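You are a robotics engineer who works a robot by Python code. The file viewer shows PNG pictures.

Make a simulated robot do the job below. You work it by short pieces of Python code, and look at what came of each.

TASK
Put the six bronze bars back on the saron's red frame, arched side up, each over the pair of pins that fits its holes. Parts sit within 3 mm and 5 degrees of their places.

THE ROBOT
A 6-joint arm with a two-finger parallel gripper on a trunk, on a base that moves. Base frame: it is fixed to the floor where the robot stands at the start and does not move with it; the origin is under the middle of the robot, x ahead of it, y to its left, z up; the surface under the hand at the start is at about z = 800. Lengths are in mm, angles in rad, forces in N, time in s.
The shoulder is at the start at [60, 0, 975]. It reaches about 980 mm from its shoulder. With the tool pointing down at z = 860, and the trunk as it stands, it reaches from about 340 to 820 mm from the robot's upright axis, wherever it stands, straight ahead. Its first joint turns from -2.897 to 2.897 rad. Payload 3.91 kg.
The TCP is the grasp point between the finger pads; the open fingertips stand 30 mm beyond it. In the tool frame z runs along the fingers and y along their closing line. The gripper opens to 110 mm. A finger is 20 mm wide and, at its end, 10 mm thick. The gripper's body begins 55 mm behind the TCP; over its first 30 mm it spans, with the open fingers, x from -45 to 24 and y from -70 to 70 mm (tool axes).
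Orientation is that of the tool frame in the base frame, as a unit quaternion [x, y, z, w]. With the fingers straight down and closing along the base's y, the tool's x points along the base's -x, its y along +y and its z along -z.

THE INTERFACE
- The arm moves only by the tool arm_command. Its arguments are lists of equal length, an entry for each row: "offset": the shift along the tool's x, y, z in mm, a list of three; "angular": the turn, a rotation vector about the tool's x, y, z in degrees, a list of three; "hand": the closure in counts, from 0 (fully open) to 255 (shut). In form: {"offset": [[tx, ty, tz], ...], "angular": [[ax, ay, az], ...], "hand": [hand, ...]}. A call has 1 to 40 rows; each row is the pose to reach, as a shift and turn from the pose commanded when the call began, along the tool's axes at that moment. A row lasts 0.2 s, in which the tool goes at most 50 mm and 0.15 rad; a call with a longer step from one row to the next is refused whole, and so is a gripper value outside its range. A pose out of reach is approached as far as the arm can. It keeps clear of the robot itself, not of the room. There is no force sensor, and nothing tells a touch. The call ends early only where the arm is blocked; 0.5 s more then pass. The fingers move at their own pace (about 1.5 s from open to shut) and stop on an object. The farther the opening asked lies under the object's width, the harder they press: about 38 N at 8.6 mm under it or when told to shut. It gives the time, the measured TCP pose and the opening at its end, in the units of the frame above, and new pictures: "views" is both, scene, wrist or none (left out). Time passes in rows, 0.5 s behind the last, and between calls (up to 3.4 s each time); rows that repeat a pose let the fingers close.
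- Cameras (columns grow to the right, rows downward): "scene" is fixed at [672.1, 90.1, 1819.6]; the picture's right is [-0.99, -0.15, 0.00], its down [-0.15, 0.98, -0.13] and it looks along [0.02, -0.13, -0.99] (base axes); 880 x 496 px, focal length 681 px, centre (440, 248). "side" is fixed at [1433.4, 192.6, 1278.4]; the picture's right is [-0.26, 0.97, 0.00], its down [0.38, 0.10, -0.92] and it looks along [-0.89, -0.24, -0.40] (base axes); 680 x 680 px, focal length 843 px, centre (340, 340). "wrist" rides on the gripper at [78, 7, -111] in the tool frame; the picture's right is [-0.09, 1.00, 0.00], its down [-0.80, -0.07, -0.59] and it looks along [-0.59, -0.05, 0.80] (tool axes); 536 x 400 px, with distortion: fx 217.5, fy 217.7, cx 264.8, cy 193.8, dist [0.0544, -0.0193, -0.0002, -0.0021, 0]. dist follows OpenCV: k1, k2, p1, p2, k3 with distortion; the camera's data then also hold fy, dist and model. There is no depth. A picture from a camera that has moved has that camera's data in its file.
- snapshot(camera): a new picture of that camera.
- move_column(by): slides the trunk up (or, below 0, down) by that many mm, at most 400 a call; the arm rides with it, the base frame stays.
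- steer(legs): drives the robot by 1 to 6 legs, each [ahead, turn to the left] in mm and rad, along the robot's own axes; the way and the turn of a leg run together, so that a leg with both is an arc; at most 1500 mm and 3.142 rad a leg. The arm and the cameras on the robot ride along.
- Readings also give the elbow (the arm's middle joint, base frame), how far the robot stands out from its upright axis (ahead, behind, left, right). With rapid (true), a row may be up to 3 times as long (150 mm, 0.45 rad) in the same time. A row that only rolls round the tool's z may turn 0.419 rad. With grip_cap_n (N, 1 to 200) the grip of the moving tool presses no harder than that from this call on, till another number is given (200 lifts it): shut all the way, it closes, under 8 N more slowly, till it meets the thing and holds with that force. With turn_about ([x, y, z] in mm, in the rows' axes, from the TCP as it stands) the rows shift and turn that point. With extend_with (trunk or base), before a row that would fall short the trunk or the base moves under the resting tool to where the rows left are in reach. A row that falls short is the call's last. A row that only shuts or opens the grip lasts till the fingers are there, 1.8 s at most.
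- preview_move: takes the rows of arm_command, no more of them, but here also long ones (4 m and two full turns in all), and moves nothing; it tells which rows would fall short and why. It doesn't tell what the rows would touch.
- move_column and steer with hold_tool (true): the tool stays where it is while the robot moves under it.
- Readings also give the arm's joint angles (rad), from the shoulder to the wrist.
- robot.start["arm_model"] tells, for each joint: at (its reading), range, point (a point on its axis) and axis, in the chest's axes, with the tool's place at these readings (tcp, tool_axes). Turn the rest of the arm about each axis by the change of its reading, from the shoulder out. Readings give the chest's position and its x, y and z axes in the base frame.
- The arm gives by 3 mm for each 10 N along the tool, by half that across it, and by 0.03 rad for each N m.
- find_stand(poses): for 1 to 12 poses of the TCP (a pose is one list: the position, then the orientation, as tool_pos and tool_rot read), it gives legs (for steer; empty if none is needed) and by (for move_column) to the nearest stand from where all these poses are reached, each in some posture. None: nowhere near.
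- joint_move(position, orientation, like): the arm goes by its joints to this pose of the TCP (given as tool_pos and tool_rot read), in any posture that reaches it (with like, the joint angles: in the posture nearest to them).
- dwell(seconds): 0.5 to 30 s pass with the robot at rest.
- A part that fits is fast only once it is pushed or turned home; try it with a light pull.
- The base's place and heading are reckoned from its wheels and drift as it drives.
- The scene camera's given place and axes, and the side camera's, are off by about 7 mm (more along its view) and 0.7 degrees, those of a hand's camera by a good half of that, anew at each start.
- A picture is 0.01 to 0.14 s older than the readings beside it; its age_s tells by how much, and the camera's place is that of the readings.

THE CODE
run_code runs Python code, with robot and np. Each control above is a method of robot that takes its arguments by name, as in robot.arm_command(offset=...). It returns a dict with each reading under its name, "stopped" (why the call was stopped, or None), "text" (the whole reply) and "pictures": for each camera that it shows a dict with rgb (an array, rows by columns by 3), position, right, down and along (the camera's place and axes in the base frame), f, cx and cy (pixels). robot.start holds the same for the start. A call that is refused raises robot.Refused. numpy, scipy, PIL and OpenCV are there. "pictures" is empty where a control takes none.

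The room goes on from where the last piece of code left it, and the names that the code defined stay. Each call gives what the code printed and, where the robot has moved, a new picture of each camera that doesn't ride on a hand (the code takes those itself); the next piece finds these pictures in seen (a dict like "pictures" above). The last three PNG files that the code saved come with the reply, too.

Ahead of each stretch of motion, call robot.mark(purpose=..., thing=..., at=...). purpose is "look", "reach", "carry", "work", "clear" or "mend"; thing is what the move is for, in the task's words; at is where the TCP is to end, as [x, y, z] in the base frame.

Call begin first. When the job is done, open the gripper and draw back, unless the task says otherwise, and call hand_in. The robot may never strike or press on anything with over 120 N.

Request:
begin()

```text
The code runs in /workdir/runs/start0.
clock: 0.0
tool_pos: [446.5, -43.8, 1183.3]
tool_rot: [0.0, 1.0, -0.001, 0.0]
gripper_width: 109.9
joint angles: [0.11, -0.051, 0.0, 1.691, 0.0, 1.501, -0.11]
elbow: [76.9, -1.6, 1377.1]
trunk travel left (down, up): [-400.0, 210.0]
robot x, y, heading: [0.2, 0.1, 0.001]
stands out: [492.0, 260.0, 263.0, 263.0]
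chest position: [0.6, 1.0, 975.3]
chest axes: [[1.0, 0.0, -0.0001], [0.0, 1.0, 0.0], [0.0001, 0.0, 1.0]]
at 0 s; pictures: scene, side
```

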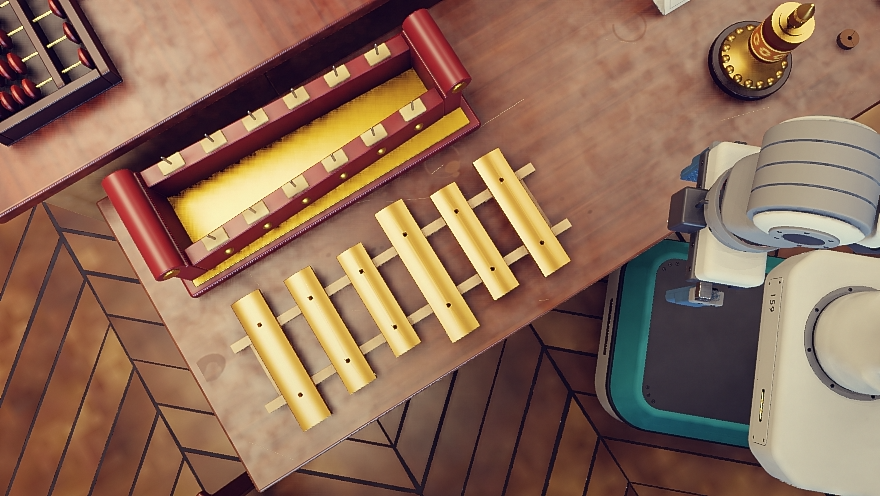

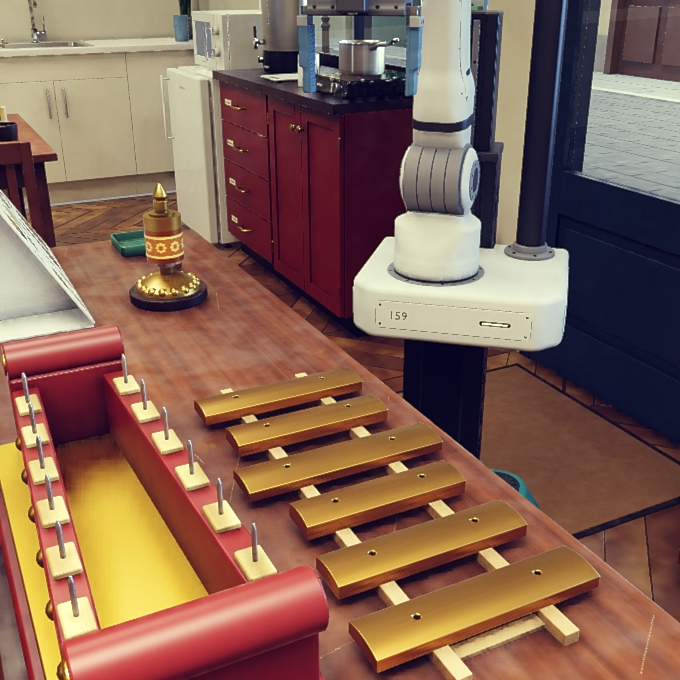

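```python
import cv2, json
from PIL import Image
print(robot.start.keys())
for k,v in robot.start.items():
    if k not in('pictures','text'): print(k,v)
P0=robot.start['pictures']
for k,p in P0.items():
    print(k,{a:b for a,b in p.items() if a!='rgb'})
def save(img,name,box=None,s=1,interp=cv2.INTER_CUBIC):
    if box: img=img[box[1]:box[3],box[0]:box[2]]
    img=cv2.resize(img,None,fx=s,fy=s,interpolation=interp)
    Image.fromarray(img.astype(np.uint8)).save(name)
save(P0['scene']['rgb'],'a.png',(90,0,500,310),3.5)
save(P0['scene']['rgb'],'b.png',(210,130,590,440),3.5)
w=robot.snapshot(camera='wrist')
print(w.keys())
pw=w['pictures']['wrist']
print({a:b for a,b in pw.items() if a!='rgb'})
save(pw['rgb'],'c.png',None,2)
```

```text
dict_keys(['stopped', 'text', 'clock', 'tool_pos', 'tool_rot', 'gripper_width', 'joint angles', 'elbow', 'trunk travel left (down, up)', 'robot x, y, heading', 'stands out', 'chest position', 'chest axes', 'pictures', 'arm_model'])
stopped None
clock 0.0
tool_pos [446.5, -43.8, 1183.3]
tool_rot [0.0, 1.0, -0.001, 0.0]
gripper_width 109.9
joint angles [0.11, -0.051, 0.0, 1.691, 0.0, 1.501, -0.11]
elbow [76.9, -1.6, 1377.1]
trunk travel left (down, up) [-400.0, 210.0]
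robot x, y, heading [0.2, 0.1, 0.001]
stands out [492.0, 260.0, 263.0, 263.0]
chest position [0.6, 1.0, 975.3]
chest axes [[1.0, 0.0, -0.0001], [0.0, 1.0, 0.0], [0.0001, 0.0, 1.0]]
arm_model {'at': [0.11065, -0.04992, 0.0, 1.69035, -0.00017, 1.50098, -0.11048], 'range': [[-2.86234, 2.86234], [-1.46608, 2.05949], [0.0, 0.0], [0.03491, 2.56563], [-2.86234, 2.86234], [-2.00713, 2.00713], [-3.00197, 3.00197]], 'point': [[60.0, 0.0, -159.8], [59.9, 0.0, 0.2], [54.0, 0.6, 120.0], [77.6, -2.0, 401.5], [197.6, -15.3, 431.0], [447.0, -43.0, 413.5], [447.1, -43.1, 343.5]], 'axis': [[0.0001, 0.0, -1.0], [0.1104, 0.9939, 0.0], [0.0, 0.0, 0.0], [0.1104, 0.9939, 0.0], [0.9915, -0.1102, -0.0695], [0.1104, 0.9939, -0.0002], [0.0002, -0.0002, -1.0]], 'slides': [False, False, False, False, False, False, False], 'tcp': [447.1, -43.1, 208.5], 'tool_axes': [[-1.0, 0.0002, -0.0002], [0.0002, 1.0, -0.0002], [0.0002, -0.0002, -1.0]]}
scene {'position': array([ 672.1,   90.1, 1819.6]), 'right': array([-0.9881, -0.1536,  0.    ]), 'down': array([-0.1523,  0.98  , -0.1279]), 'along': array([ 0.0196, -0.1264, -0.9918]), 'f': 681.4, 'cx': 440.0, 'cy': 248.0, 'age_s': 0.069}
wrist {'position': array([ 370. ,  -36.1, 1294.8]), 'right': array([ 8.840e-02,  9.961e-01, -4.000e-04]), 'down': array([ 0.8006, -0.0708,  0.595 ]), 'along': array([ 0.5926, -0.0529, -0.8037]), 'f': 217.5, 'cx': 264.8, 'cy': 193.8, 'fy': 217.7, 'dist': array([ 0.0544, -0.0193, -0.0002, -0.0021,  0.    ]), 'model': 'radial', 'age_s': 0.042}
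side {'position': array([1433.4,  192.6, 1278.4]), 'right': array([-0.2585,  0.966 ,  0.    ]), 'down': array([ 0.3836,  0.1027, -0.9178]), 'along': array([-0.8866, -0.2373, -0.3971]), 'f': 842.7, 'cx': 340.0, 'cy': 340.0, 'age_s': 0.117}
dict_keys(['stopped', 'text', 'taken', 'pictures'])
{'position': array([ 370. ,  -36.1, 1294.8]), 'right': array([ 8.840e-02,  9.961e-01, -4.000e-04]), 'down': array([ 0.8006, -0.0708,  0.595 ]), 'along': array([ 0.5926, -0.0529, -0.8037]), 'f': 217.5, 'cx': 264.8, 'cy': 193.8, 'fy': 217.7, 'dist': array([ 0.0544, -0.0193, -0.0002, -0.0021,  0.    ]), 'model': 'radial', 'age_s': 0.042}
at 0 s; pictures: a.png, b.png, c.png
```

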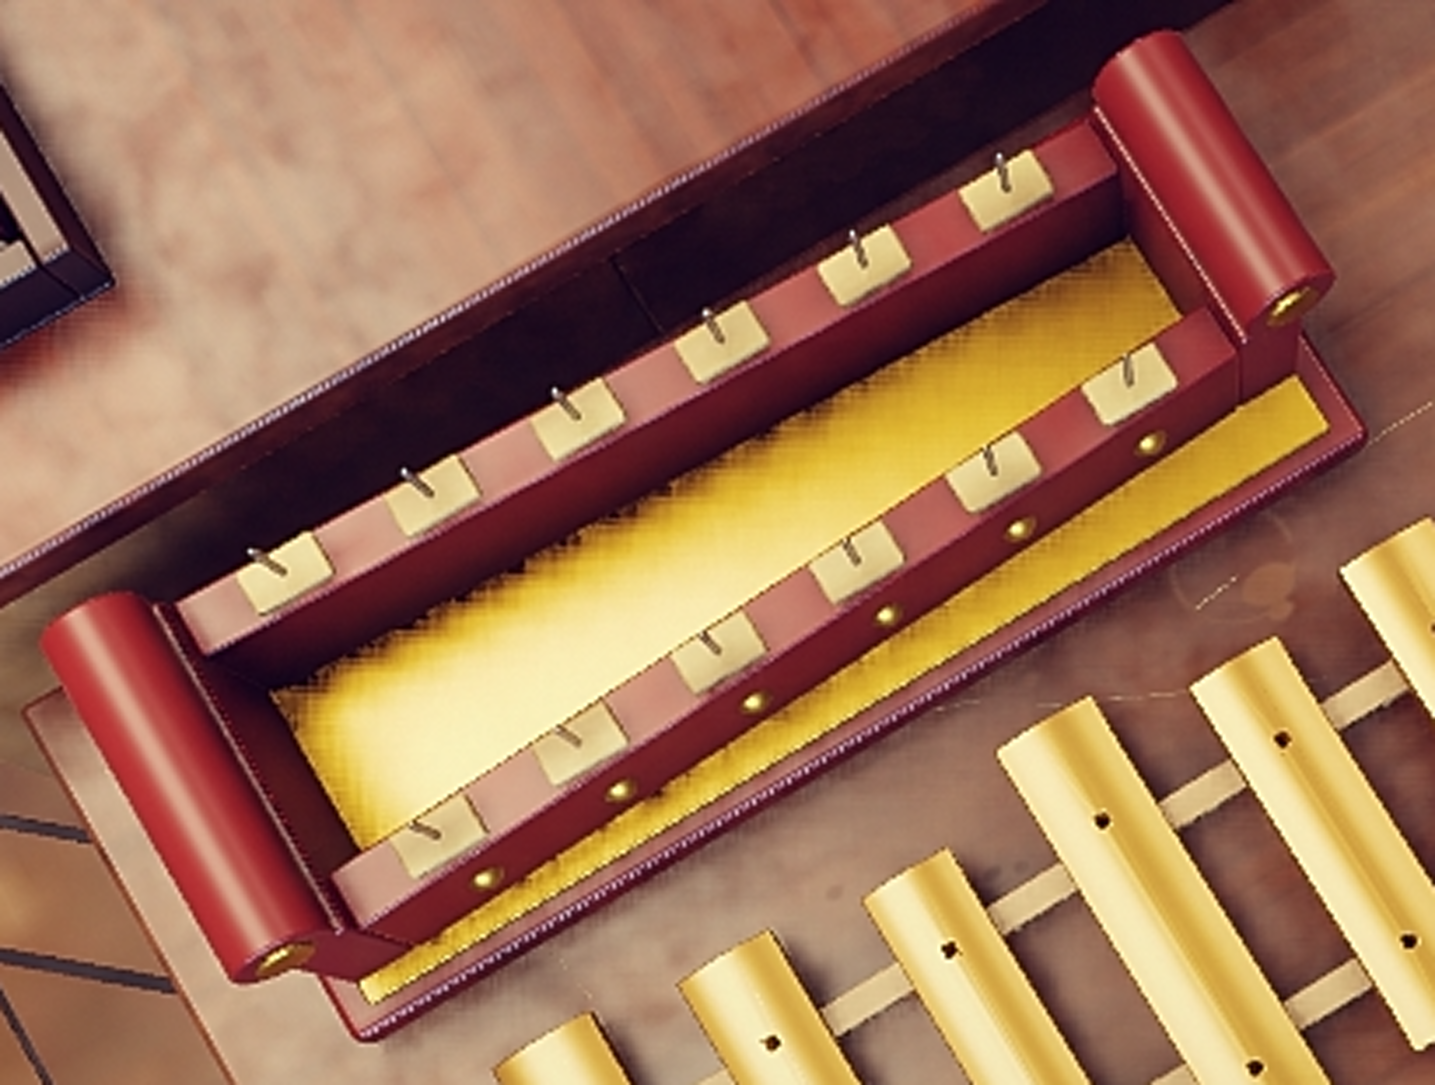

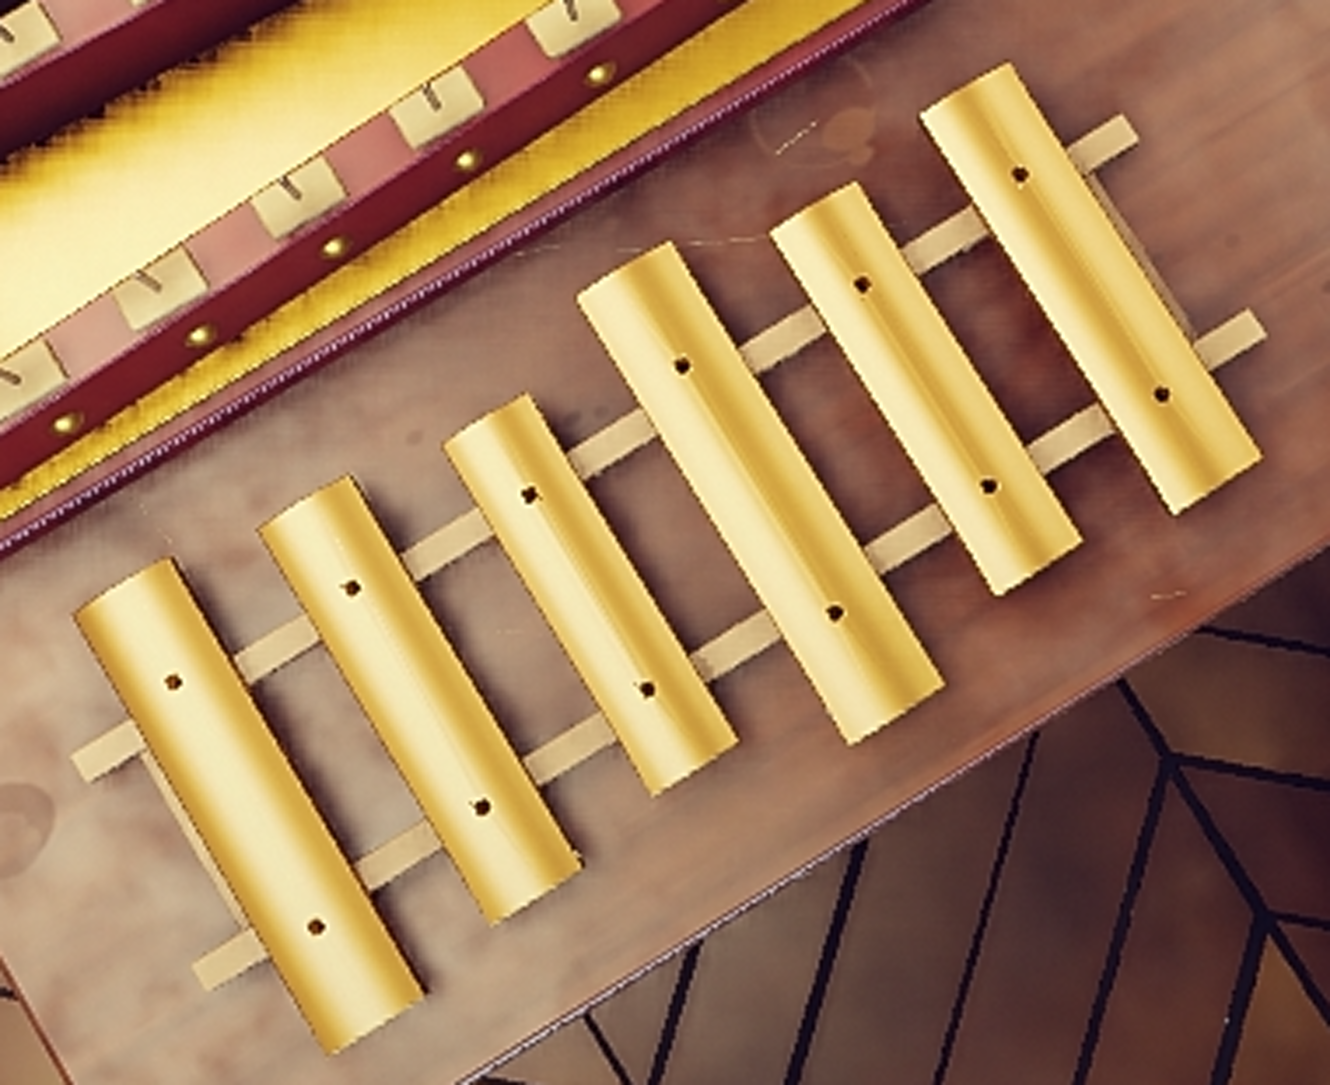

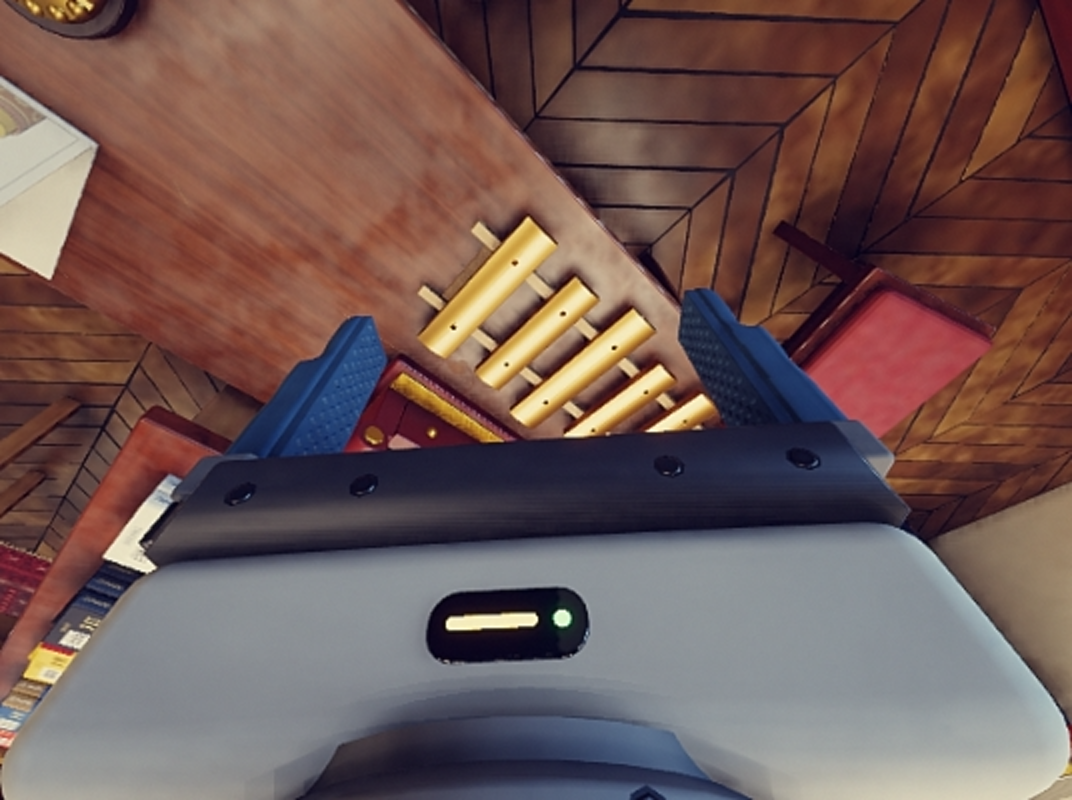

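```python
save(P0['side']['rgb'],'a.png',(0,320,340,680),4)
save(P0['side']['rgb'],'b.png',(180,350,620,680),3.2)
# multi-snapshot noise test
A=[robot.snapshot(camera='scene')['pictures']['scene']['rgb'].astype(float) for i in range(4)]
print(np.std(A,axis=0).mean())
```

```text
0.6018603040835866
at 0 s; pictures: a.png, b.png
```

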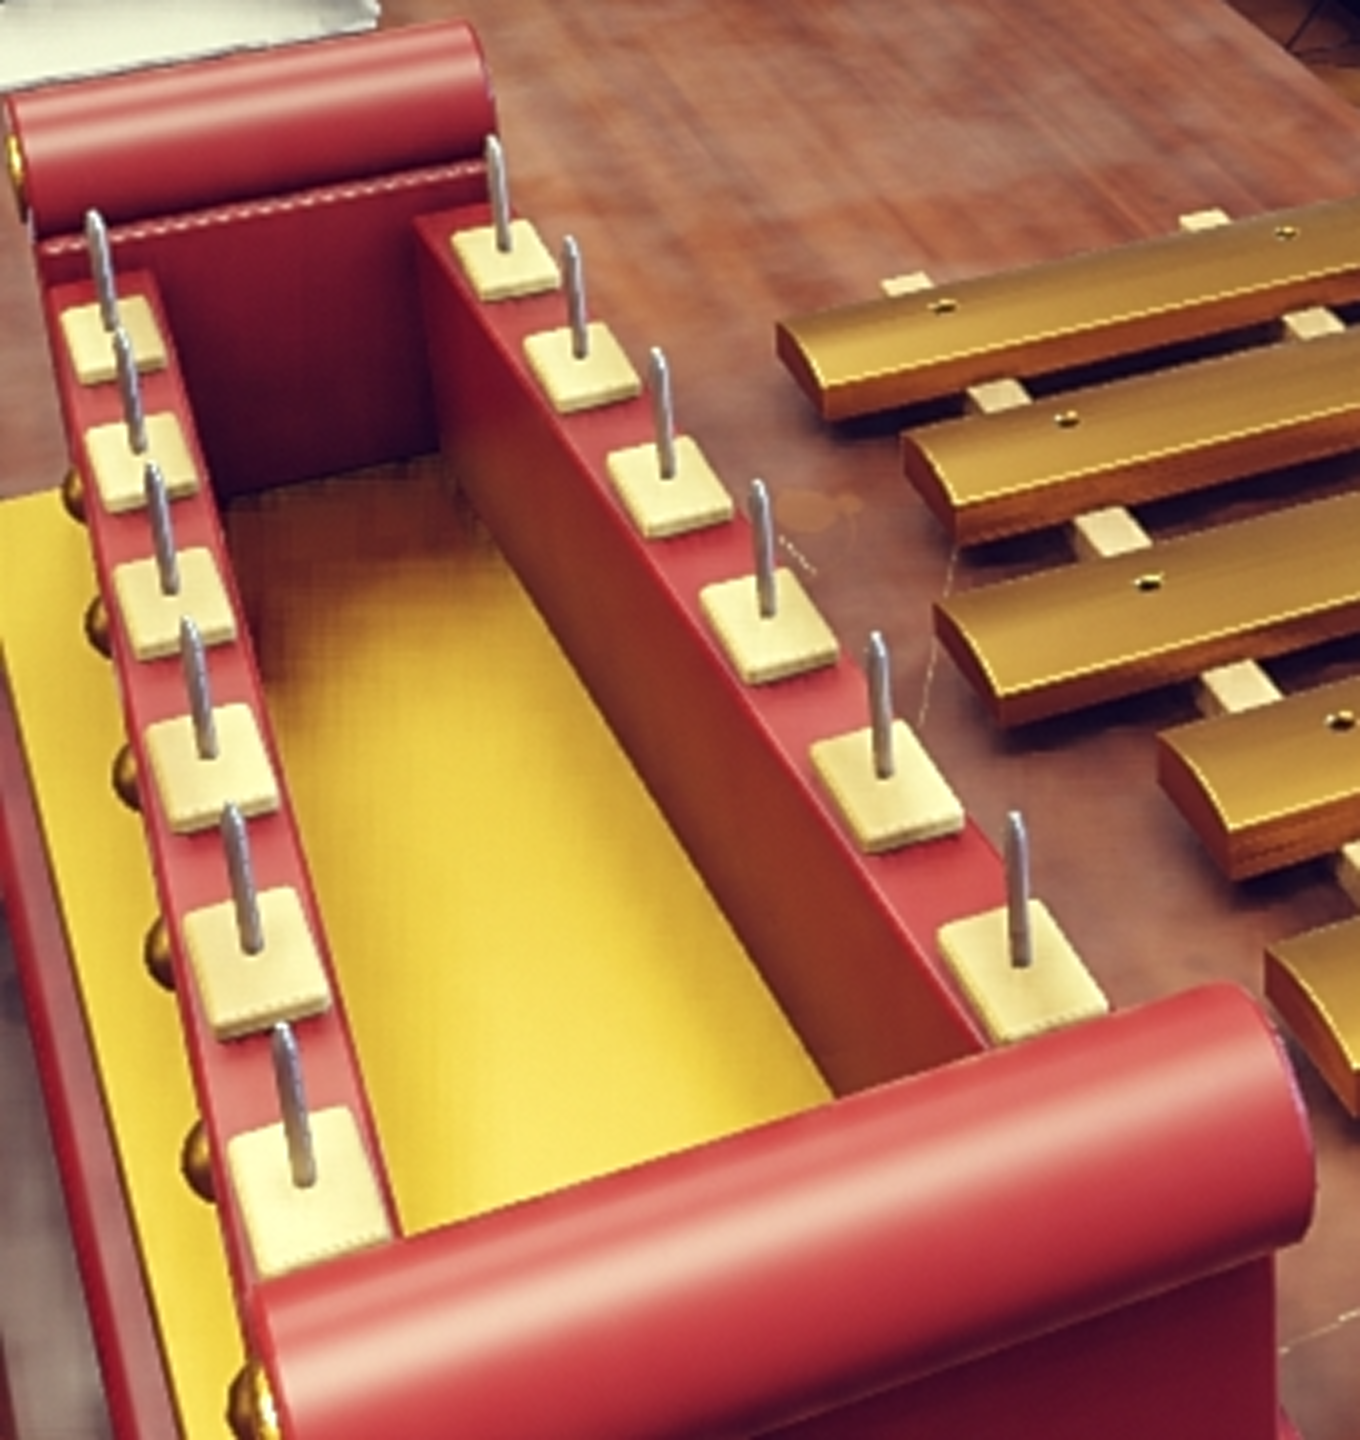

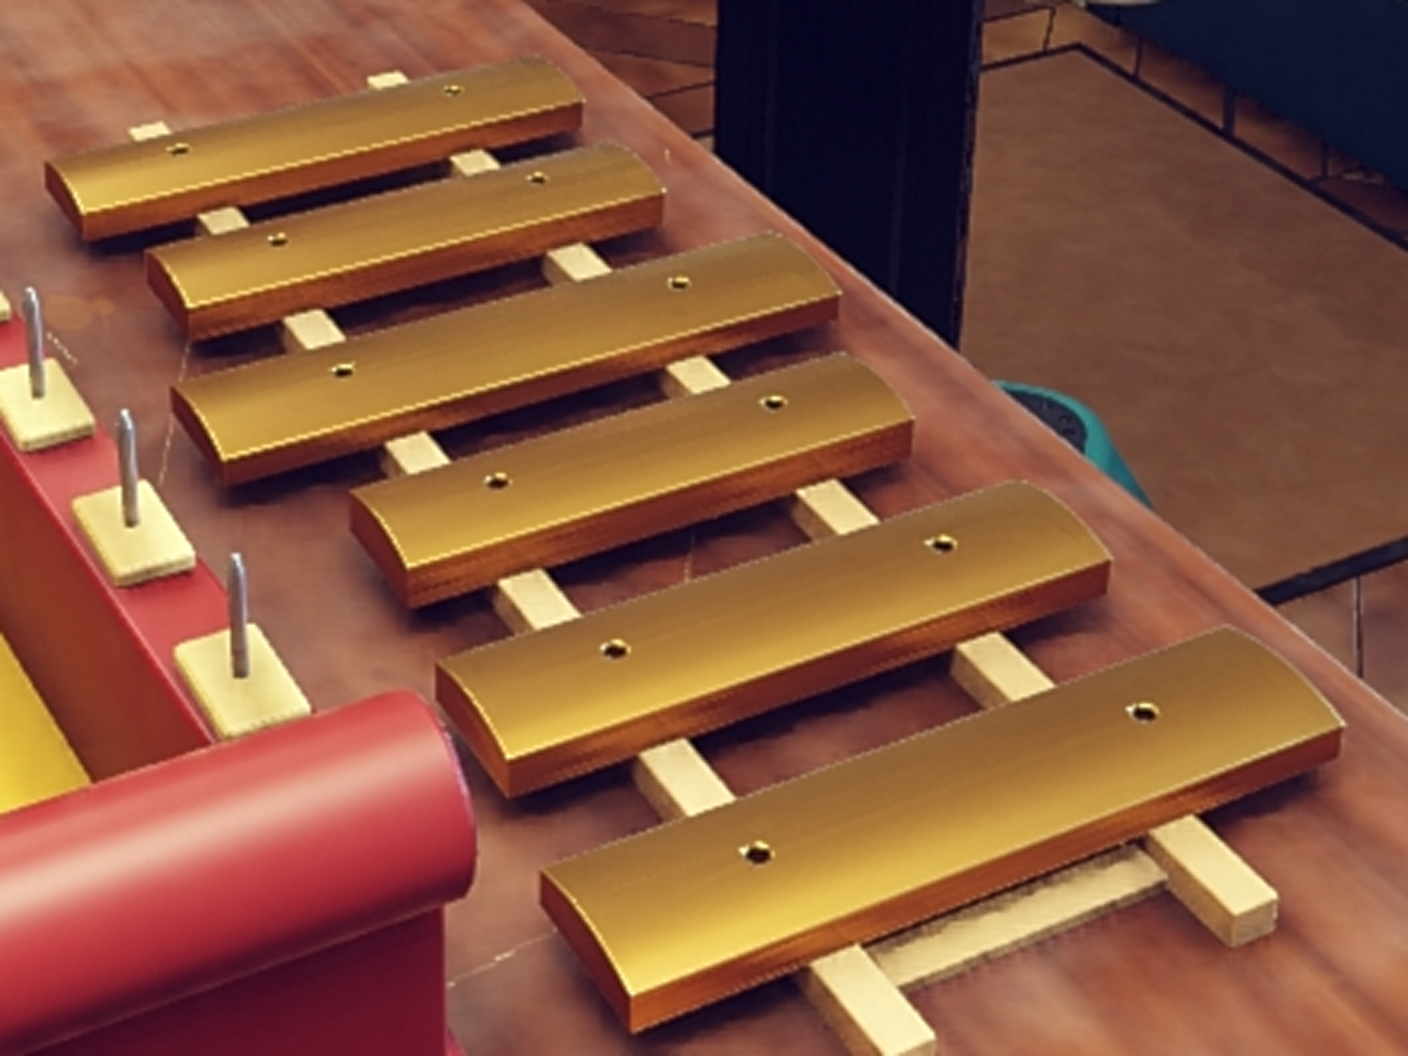

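```python
from scipy.spatial.transform import Rotation as Rot
from scipy.optimize import least_squares
np.set_printoptions(precision=2,suppress=True,linewidth=160)
def cv(pts,s,b): return np.array(pts,float)/s+np.array(b)
hs=cv([(1020,175),(1161,394),(862,285),(989,486),(682,365),(835,612),(529,495),(647,689),(351,588),(482,807),(173,682),(316,927)],3.5,(210,130))
hd=cv([(179,149),(452,91),(277,239),(538,178),(343,370),(679,283),(497,481),(773,402),(614,650),(942,543),(757,853),(1143,712)],3.2,(180,350))
pbs=cv([(1005,188),(862,263),(719,340),(574,416),(429,494),(283,572),(1128,383),(992,472),(856,561),(717,652),(578,743),(437,836)],3.5,(90,0))
pts_=cv([(1000,157),(855,234),(707,314),(557,392),(406,472),(252,553),(1132,358),(990,452),(847,543),(704,635),(560,730),(412,826)],3.5,(90,0))
pbd=cv([(110,327),(139,445),(170,589),(207,754),(252,947),(304,1180),(504,247),(580,352),(668,473),(767,611),(884,772),(1021,962)],4,(0,320))
ptd=cv([(93,211),(121,328),(152,463),(189,619),(231,803),(283,1025),(492,137),(569,236),(657,348),(758,480),(876,632),(1015,812)],4,(0,320))
def ray(p,uv):
    d=p['along']+p['right']*(uv[0]-p['cx'])/p['f']+p['down']*(uv[1]-p['cy'])/p['f']
    return p['position'],d/np.linalg.norm(d)
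def tri(rays):
    A=np.zeros((3,3));b=np.zeros(3)
    for o,d in rays:
        M=np.eye(3)-np.outer(d,d);A+=M;b+=M@o
    x=np.linalg.solve(A,b)
    return x,[np.linalg.norm(np.cross(x-o,d)) for o,d in rays]
for nm,a,b in(('hole',hs,hd),('base',pbs,pbd),('tip',pts_,ptd)):
    X=[]
    for u,v in zip(a,b):
        x,e=tri([ray(P0['scene'],u),ray(P0['side'],v)]);X.append(x);print(nm,x,np.array(e))
    X=np.array(X)
    if nm=='hole': print(np.linalg.norm(X[0::2]-X[1::2],axis=1))
    else: print(np.linalg.norm(X[:6]-X[6:],axis=1), np.linalg.norm(np.diff((X[:6]+X[6:])/2,axis=0),axis=1))
save(pw['rgb'],'c.png',(160,90,380,240),6)
```

```text
hole [ 617.11 -151.54  826.68] [0.22 0.22]
hole [545.31 -68.05 826.85] [0.71 0.71]
hole [676.19 -93.17 829.57] [0.35 0.35]
hole [611.22 -17.69 830.03] [0.21 0.21]
hole [745.71 -47.49 826.89] [1.12 1.12]
hole [666.57  44.34 827.55] [0.32 0.32]
hole [799.42  17.09 832.09] [1.29 1.29]
hole [738.14  87.91 832.66] [0.57 0.57]
hole [865.76  66.8  831.46] [1.65 1.65]
hole [797.03 145.71 832.42] [0.74 0.74]
hole [931.42 116.46 831.18] [1.98 1.98]
hole [855.61 203.58 831.64] [0.75 0.75]
[110.11  99.59 121.23  93.65 104.65 115.49]
base [ 818.94 -283.22  904.56] [1.83 1.83]
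base [ 869.61 -242.34  906.22] [2.39 2.39]
base [ 920.22 -202.07  905.88] [2.64 2.64]
base [ 970.87 -161.85  906.39] [3.21 3.21]
base [1020.96 -121.43  907.  ] [3.53 3.53]
base [1071.08  -81.4   907.37] [3.83 3.83]
base [ 757.56 -211.08  905.58] [1.15 1.15]
base [ 804.65 -166.46  906.31] [1.41 1.41]
base [ 851.21 -122.18  906.49] [1.96 1.96]
base [898.34 -77.67 907.24] [2.1 2.1]
base [944.95 -33.42 907.64] [2.55 2.55]
base [991.76  11.02 908.11] [2.75 2.75]
[ 94.72  99.89 105.57 111.11 116.3  121.8 ] [64.95 64.4  64.69 64.27 64.28]
tip [ 818.1  -283.08  934.92] [1.67 1.67]
tip [ 868.13 -243.08  934.72] [2.32 2.32]
tip [ 918.79 -202.38  934.88] [2.5 2.5]
tip [ 969.45 -162.05  935.63] [3.19 3.19]
tip [1019.98 -121.69  936.47] [3.46 3.46]
tip [1070.79  -81.01  937.72] [3.84 3.84]
tip [ 755.06 -212.02  934.47] [0.73 0.73]
tip [ 802.72 -166.55  935.46] [0.72 0.72]
tip [ 850.05 -122.03  936.7 ] [1.39 1.39]
tip [896.97 -77.9  937.06] [2.02 2.02]
tip [943.63 -33.41 937.66] [2.24 2.24]
tip [991.    11.24 938.72] [2.49 2.49]
[ 94.99 100.67 105.76 111.07 116.72 121.97] [64.9  64.94 64.53 64.51 65.05]
at 0 s; pictures: c.png
```

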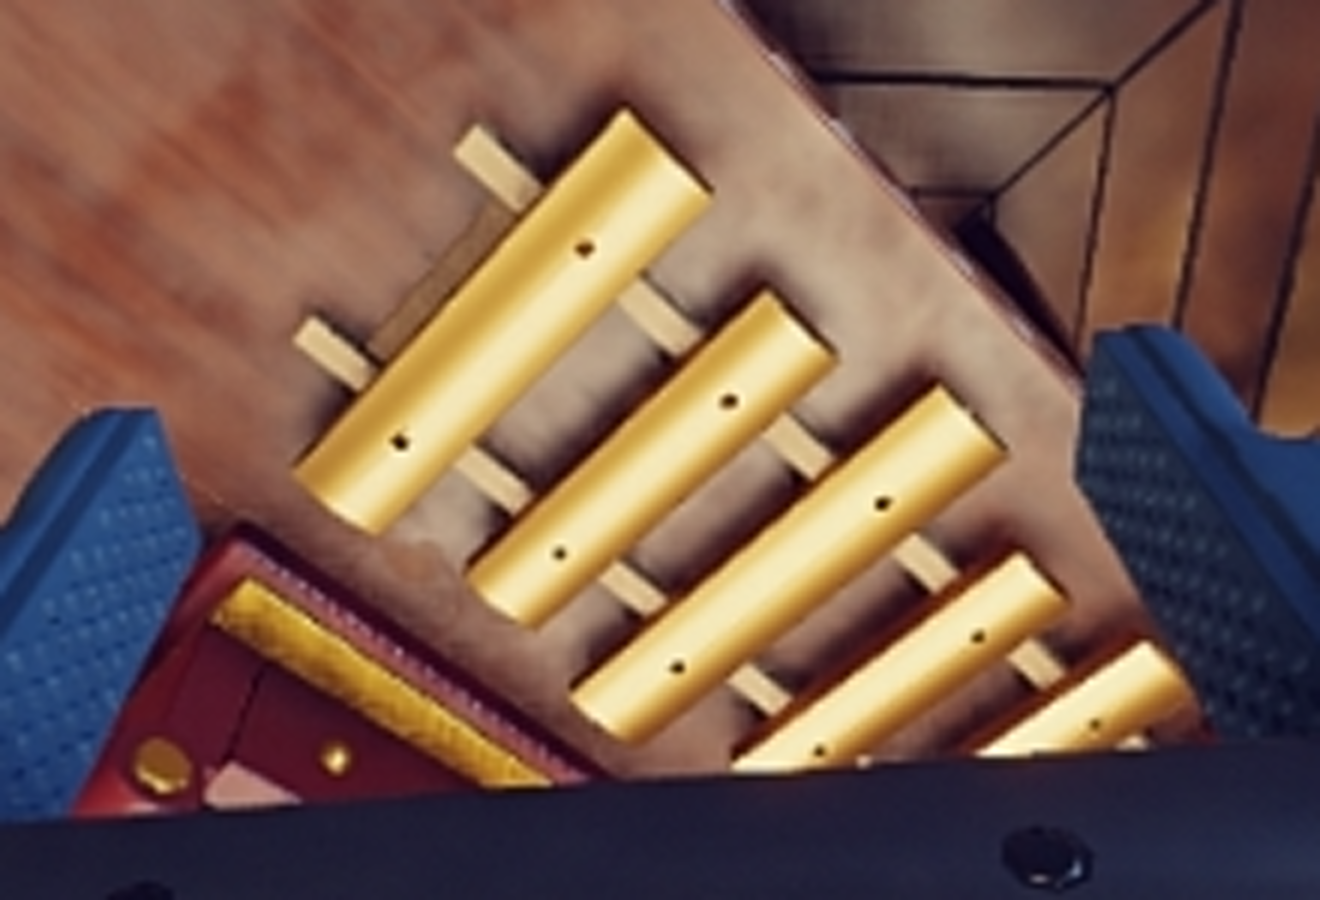

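```python
def wray(p,uv,off=0.0):
    K=np.array([[p['f'],0,p['cx']],[0,p['fy'],p['cy']],[0,0,1]])
    n=cv2.undistortPoints(np.array([[uv]],float)-off,K,p['dist'])[0,0]
    d=p['along']+p['right']*n[0]+p['down']*n[1]
    return p['position'],d/np.linalg.norm(d)
def atz(r,z): o,d=r; return o+d*(z-o[2])/d[2]
t=np.array([np.cos(.7175),np.sin(.7175),0]);n=np.array([t[1],-t[0],0])
def tn(x): return np.array([x@t,x@n,x[2]])
S=P0['scene'];D=P0['side']
for uv in [(262,490),(450,372),(668,240),(98,203)]: x=atz(ray(S,uv),800);print('edge',x,tn(x))
for uv in [(750,440),(765,275),(800,252),(775,475)]: x=atz(ray(S,uv),815);print('chest',x,np.hypot(*x[:2]))
for uv in [(596,390),(615,425),(660,440),(610,275)]: x=atz(ray(S,uv),200);print('base',x,np.hypot(*x[:2]))
for uv,z in [((437,140),450),((497,167),450),((440,215),450),((395,180),450),((390,113),0),((326,135),0),((470,265),450),((535,245),450),((470,265),0),((525,50),0)]: x=atz(wray(pw,uv),z);print('chair',uv,x,tn(x))
# hole rays in wrist
hw=cv([(400,441),(584,248),(559,553),(729,401),(678,667),(882,503),(819,750),(978,636)],6,(160,90))
for u,a,b in zip(hw,hs,hd):
    x,e=tri([ray(S,a),ray(D,b)]); print(x,atz(wray(pw,u,0.5),x[2]))
save(D['rgb'],'a.png',(280,0,450,110),7)
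save(S['rgb'],'b.png',(640,110,880,330),5)
save(pw['rgb'],'c.png',(90,130,450,250),4)
```

```text
edge [891.93 347.42 800.  ] [900.46 324.68 800.  ]
edge [649.38 140.01 800.  ] [581.33 321.48 800.  ]
edge [ 353.71 -104.8   800.  ] [197.6  311.53 800.  ]
edge [1217.07  -28.13  800.  ] [898.51 821.42 800.  ]
chest [209.94 168.15 815.  ] 268.9832837361034
chest [210.83 -71.98 815.  ] 222.7792494530659
chest [ 162.66 -114.15  815.  ] 198.7146287936674
chest [170.07 211.07 815.  ] 271.0647809565955
base [293.06 157.94 200.  ] 332.9076322178973
base [239.59 230.28 200.  ] 332.3117128314949
base [132.67 247.9  200.  ] 281.1700275925895
base [ 293.63 -114.43  200.  ] 315.1351326015694
chair (437, 140) [787.27 619.65 450.  ] [1000.59   50.75  450.  ]
chair (497, 167) [938.61 917.98 450.  ] [1310.77  -74.51  450.  ]
chair (440, 215) [1204.93  784.33  450.  ] [1423.56  201.29  450.  ]
chair (395, 180) [967.49 506.39 450.  ] [1061.91  254.59  450.  ]
chair (390, 113) [815.2  644.87  -0.  ] [1038.22   50.12   -0.  ]
chair (326, 135) [911.01 292.94  -0.  ] [879.01 378.28  -0.  ]
chair (470, 265) [1644.71 1115.99  450.  ] [1972.98  240.55  450.  ]
chair (535, 245) [1484.14 1394.26  450.  ] [2034.96  -74.68  450.  ]
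chair (470, 265) [2323.71 1729.68    0.  ] [2888.07  224.61    0.  ]
chair (525, 50) [ 569.89 1222.05    0.  ] [1232.88 -546.05    0.  ]
[ 617.11 -151.54  826.68] [ 614.79 -151.68  826.68]
[545.31 -68.05 826.85] [542.27 -69.05 826.85]
[676.19 -93.17 829.57] [671.93 -94.18 829.57]
[611.22 -17.69 830.03] [606.82 -18.96 830.03]
[745.71 -47.49 826.89] [740.17 -47.94 826.89]
[666.57  44.34 827.55] [660.47  42.44 827.55]
[799.42  17.09 832.09] [791.9   15.41 832.09]
[738.14  87.91 832.66] [729.83  85.49 832.66]
at 0 s; pictures: a.png, b.png, c.png
```

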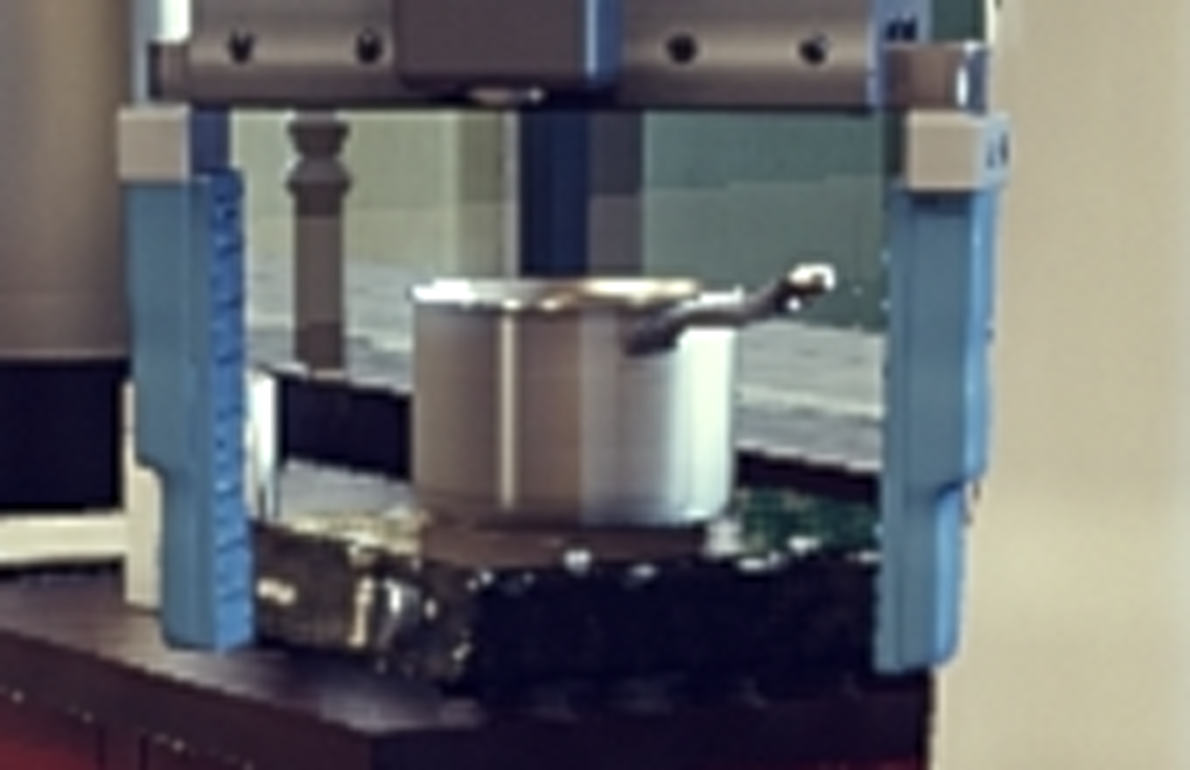

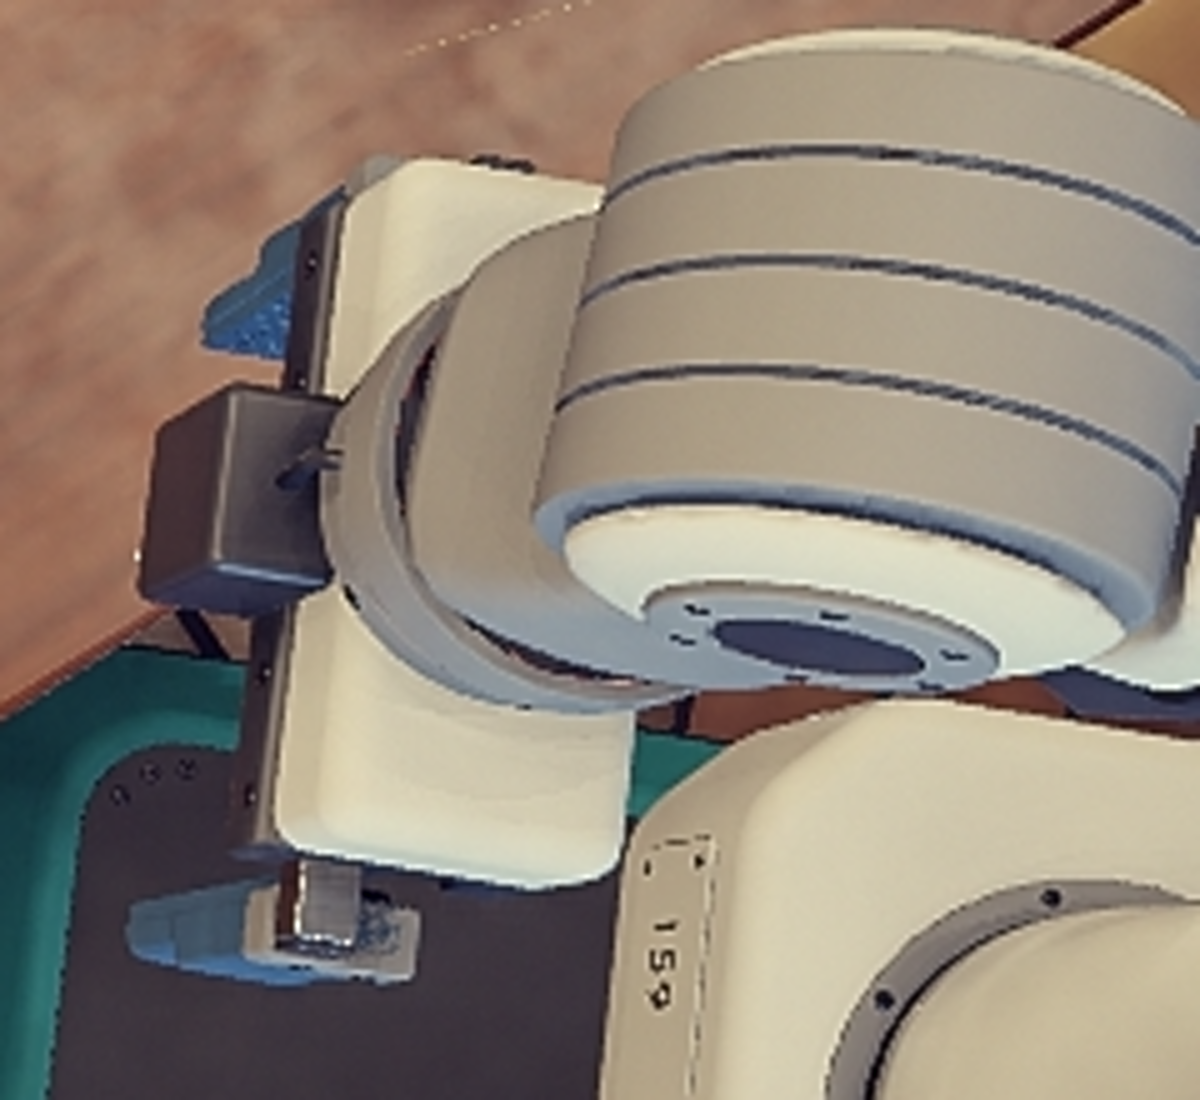

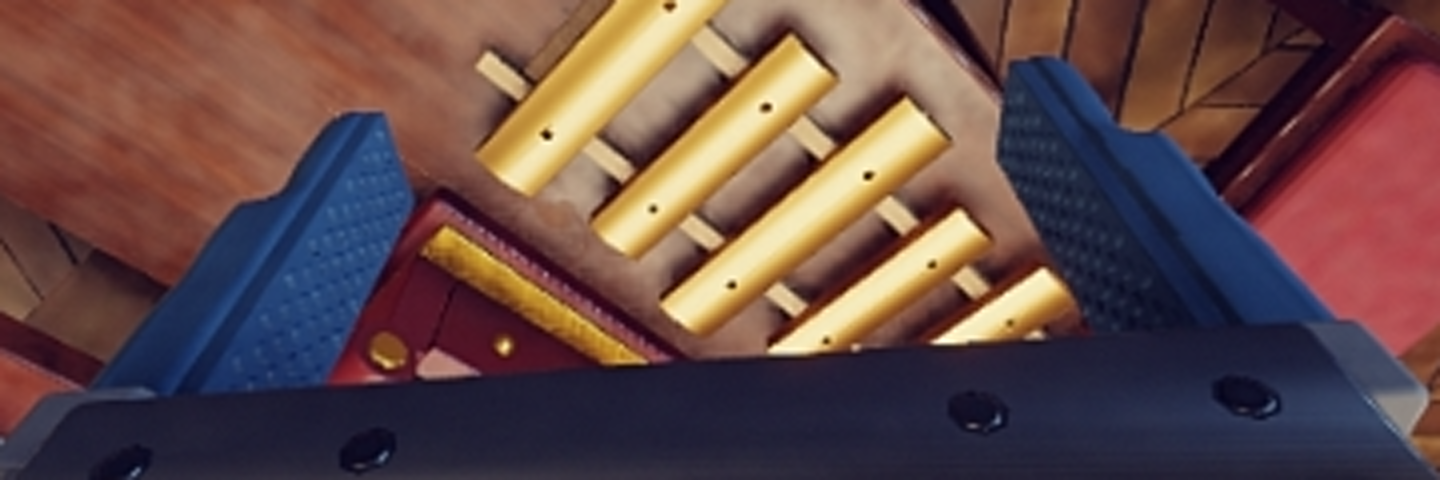

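```python
robot.mark(purpose='reach',thing='shortest bronze bar',at=[683,-0,1183])
r=robot.steer(legs=[[0,0.735],[570,0],[0,-1.588]])
print(r['text'])
w1=robot.snapshot(camera='wrist')['pictures']['wrist']
save(w1['rgb'],'c.png',None,2.5)
```

```text
clock: 10.3
tool_pos: [703.6, 23.5, 1183.4]
tool_rot: [0.414, 0.91, -0.001, -0.001]
gripper_width: 109.9
joint angles: [0.112, -0.051, 0.0, 1.691, -0.002, 1.499, -0.112]
elbow: [491.9, 328.4, 1375.2]
trunk travel left (down, up): [-400.0, 210.0]
robot x, y, heading: [445.7, 388.9, -0.852]
stands out: [492.0, 260.0, 263.0, 263.0]
chest position: [442.5, 388.8, 975.8]
chest axes: [[0.6572, -0.7537, -0.0004], [0.7537, 0.6572, -0.0001], [0.0004, -0.0003, 1.0]]
at 10 s; pictures: scene, side, c.png
```

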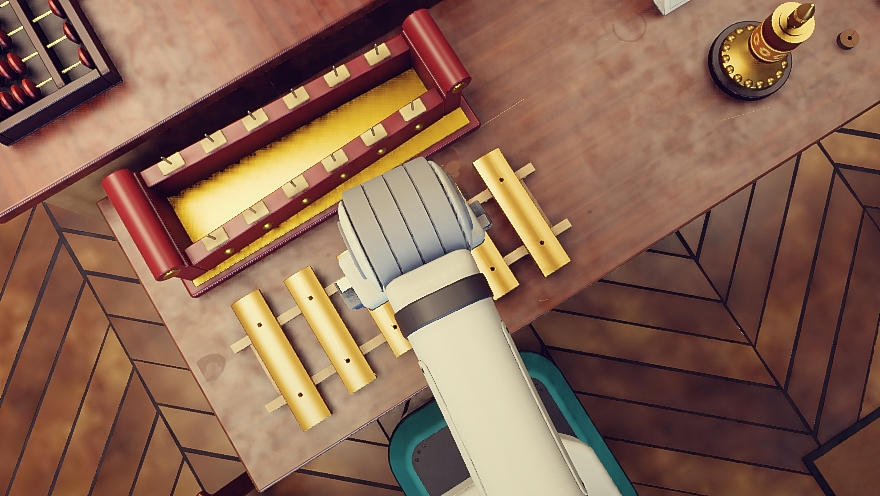

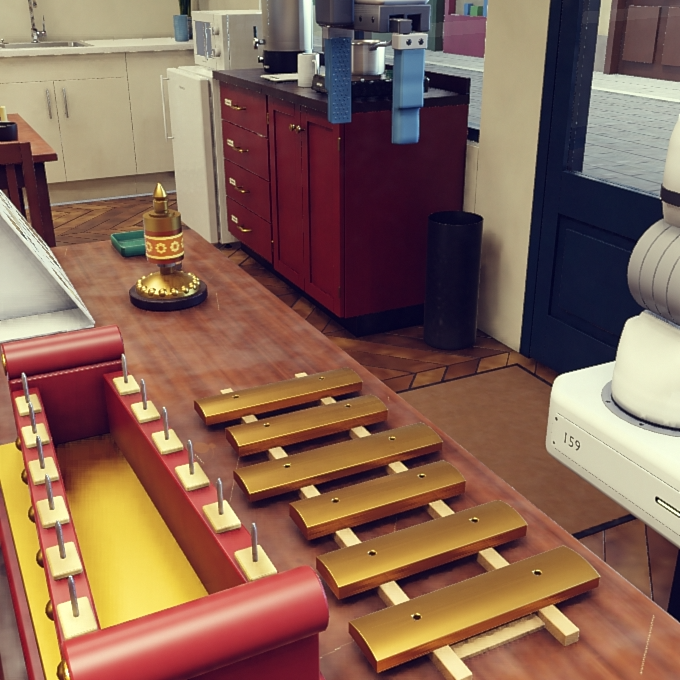

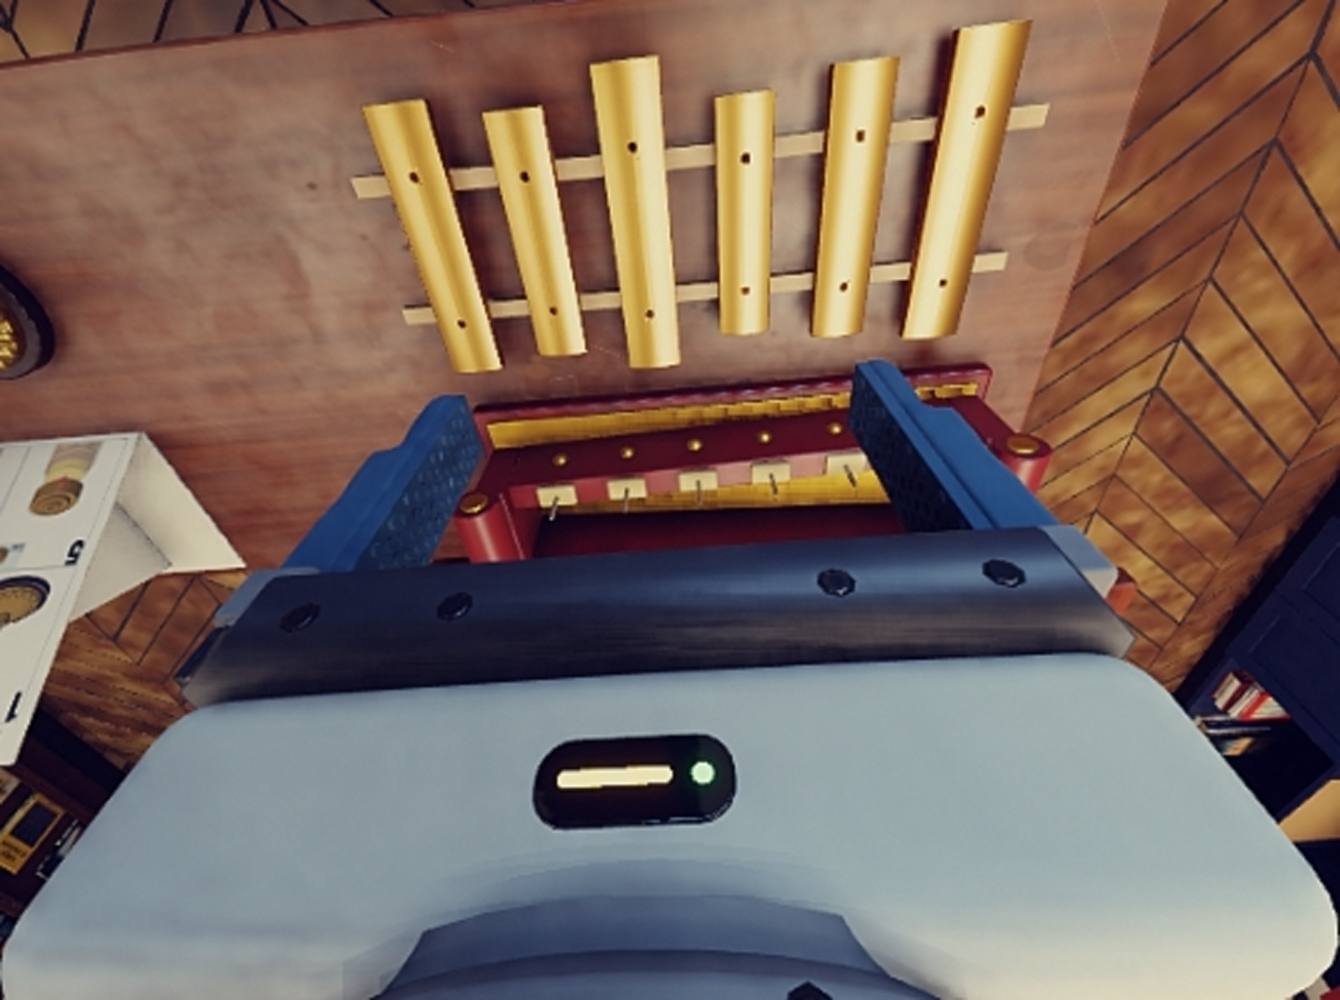

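```python
P1=dict(seen)
def grid(img,box,s,name,pts=None,step=10):
    im=cv2.resize(img[box[1]:box[3],box[0]:box[2]],None,fx=s,fy=s,interpolation=cv2.INTER_CUBIC).copy()
    if pts is not None:
        for p in pts:
            q=(np.array(p)-box[:2])*s
            if np.all(np.isfinite(q)) and np.all(np.abs(q)<1e4):
                cv2.drawMarker(im,(int(round(q[0]-.5)),int(round(q[1]-.5))),(0,255,255),cv2.MARKER_CROSS,9,1)
    if name: Image.fromarray(im).save(name)
    return im
def blob(img,uv,R=3.5):
    g=img[...,:2].astype(float).mean(2)
    uv=np.array(uv,float)
    for it in range(4):
        x0,y0=int(uv[0]),int(uv[1]);k=int(R)+3
        ys,xs=np.mgrid[y0-k:y0+k+1,x0-k:x0+k+1]
        p=g[ys,xs];d=np.hypot(xs+.5-uv[0],ys+.5-uv[1])
        ring=p[(d>R)&(d<R+1.5)];bg=np.percentile(ring,25);lo=p[d<R].min()
        w=np.clip((bg-p)/(bg-lo)-0.15,0,0.6)*(d<R)
        uv=np.array([(w*(xs+.5)).sum(),(w*(ys+.5)).sum()])/w.sum()
    return uv
hs2=np.array([blob(S['rgb'],u) for u in hs]);print((hs2-hs).T)
hw1=cv([(461,324),(414,177),(553,311),(524,177),(649,314),(632,147),(745,290),(745,158),(844,287),(860,135),(942,283),(980,111)],2.5,(0,0))
hw1b=np.array([blob(w1['rgb'],u,3) for u in hw1]);print((hw1b-hw1).T)
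grid(w1['rgb'],(170,135,430,225),5.5,'a.png')
grid(P1['side']['rgb'],(310,0,450,160),7,'b.png')
grid(w1['rgb'],(130,0,430,160),4.5,'c.png',hw1b)
```

```text
[[ 0.09  0.31  0.1   0.05  0.13  0.11  0.28  0.24  0.42  0.16  0.27  0.15]
 [-0.11  0.22 -0.11  0.08  0.35  0.25  0.05  0.16  0.04  0.18  0.09  0.04]]
[[ 0.34  0.1   0.25  0.31  0.23  0.17  0.22  0.29 -0.01  0.21  0.45  0.18]
 [ 0.04  0.22 -0.04  0.01 -0.04  0.11  0.29  0.17 -0.05  0.46  0.01  0.42]]
at 10 s; pictures: a.png, b.png, c.png
```

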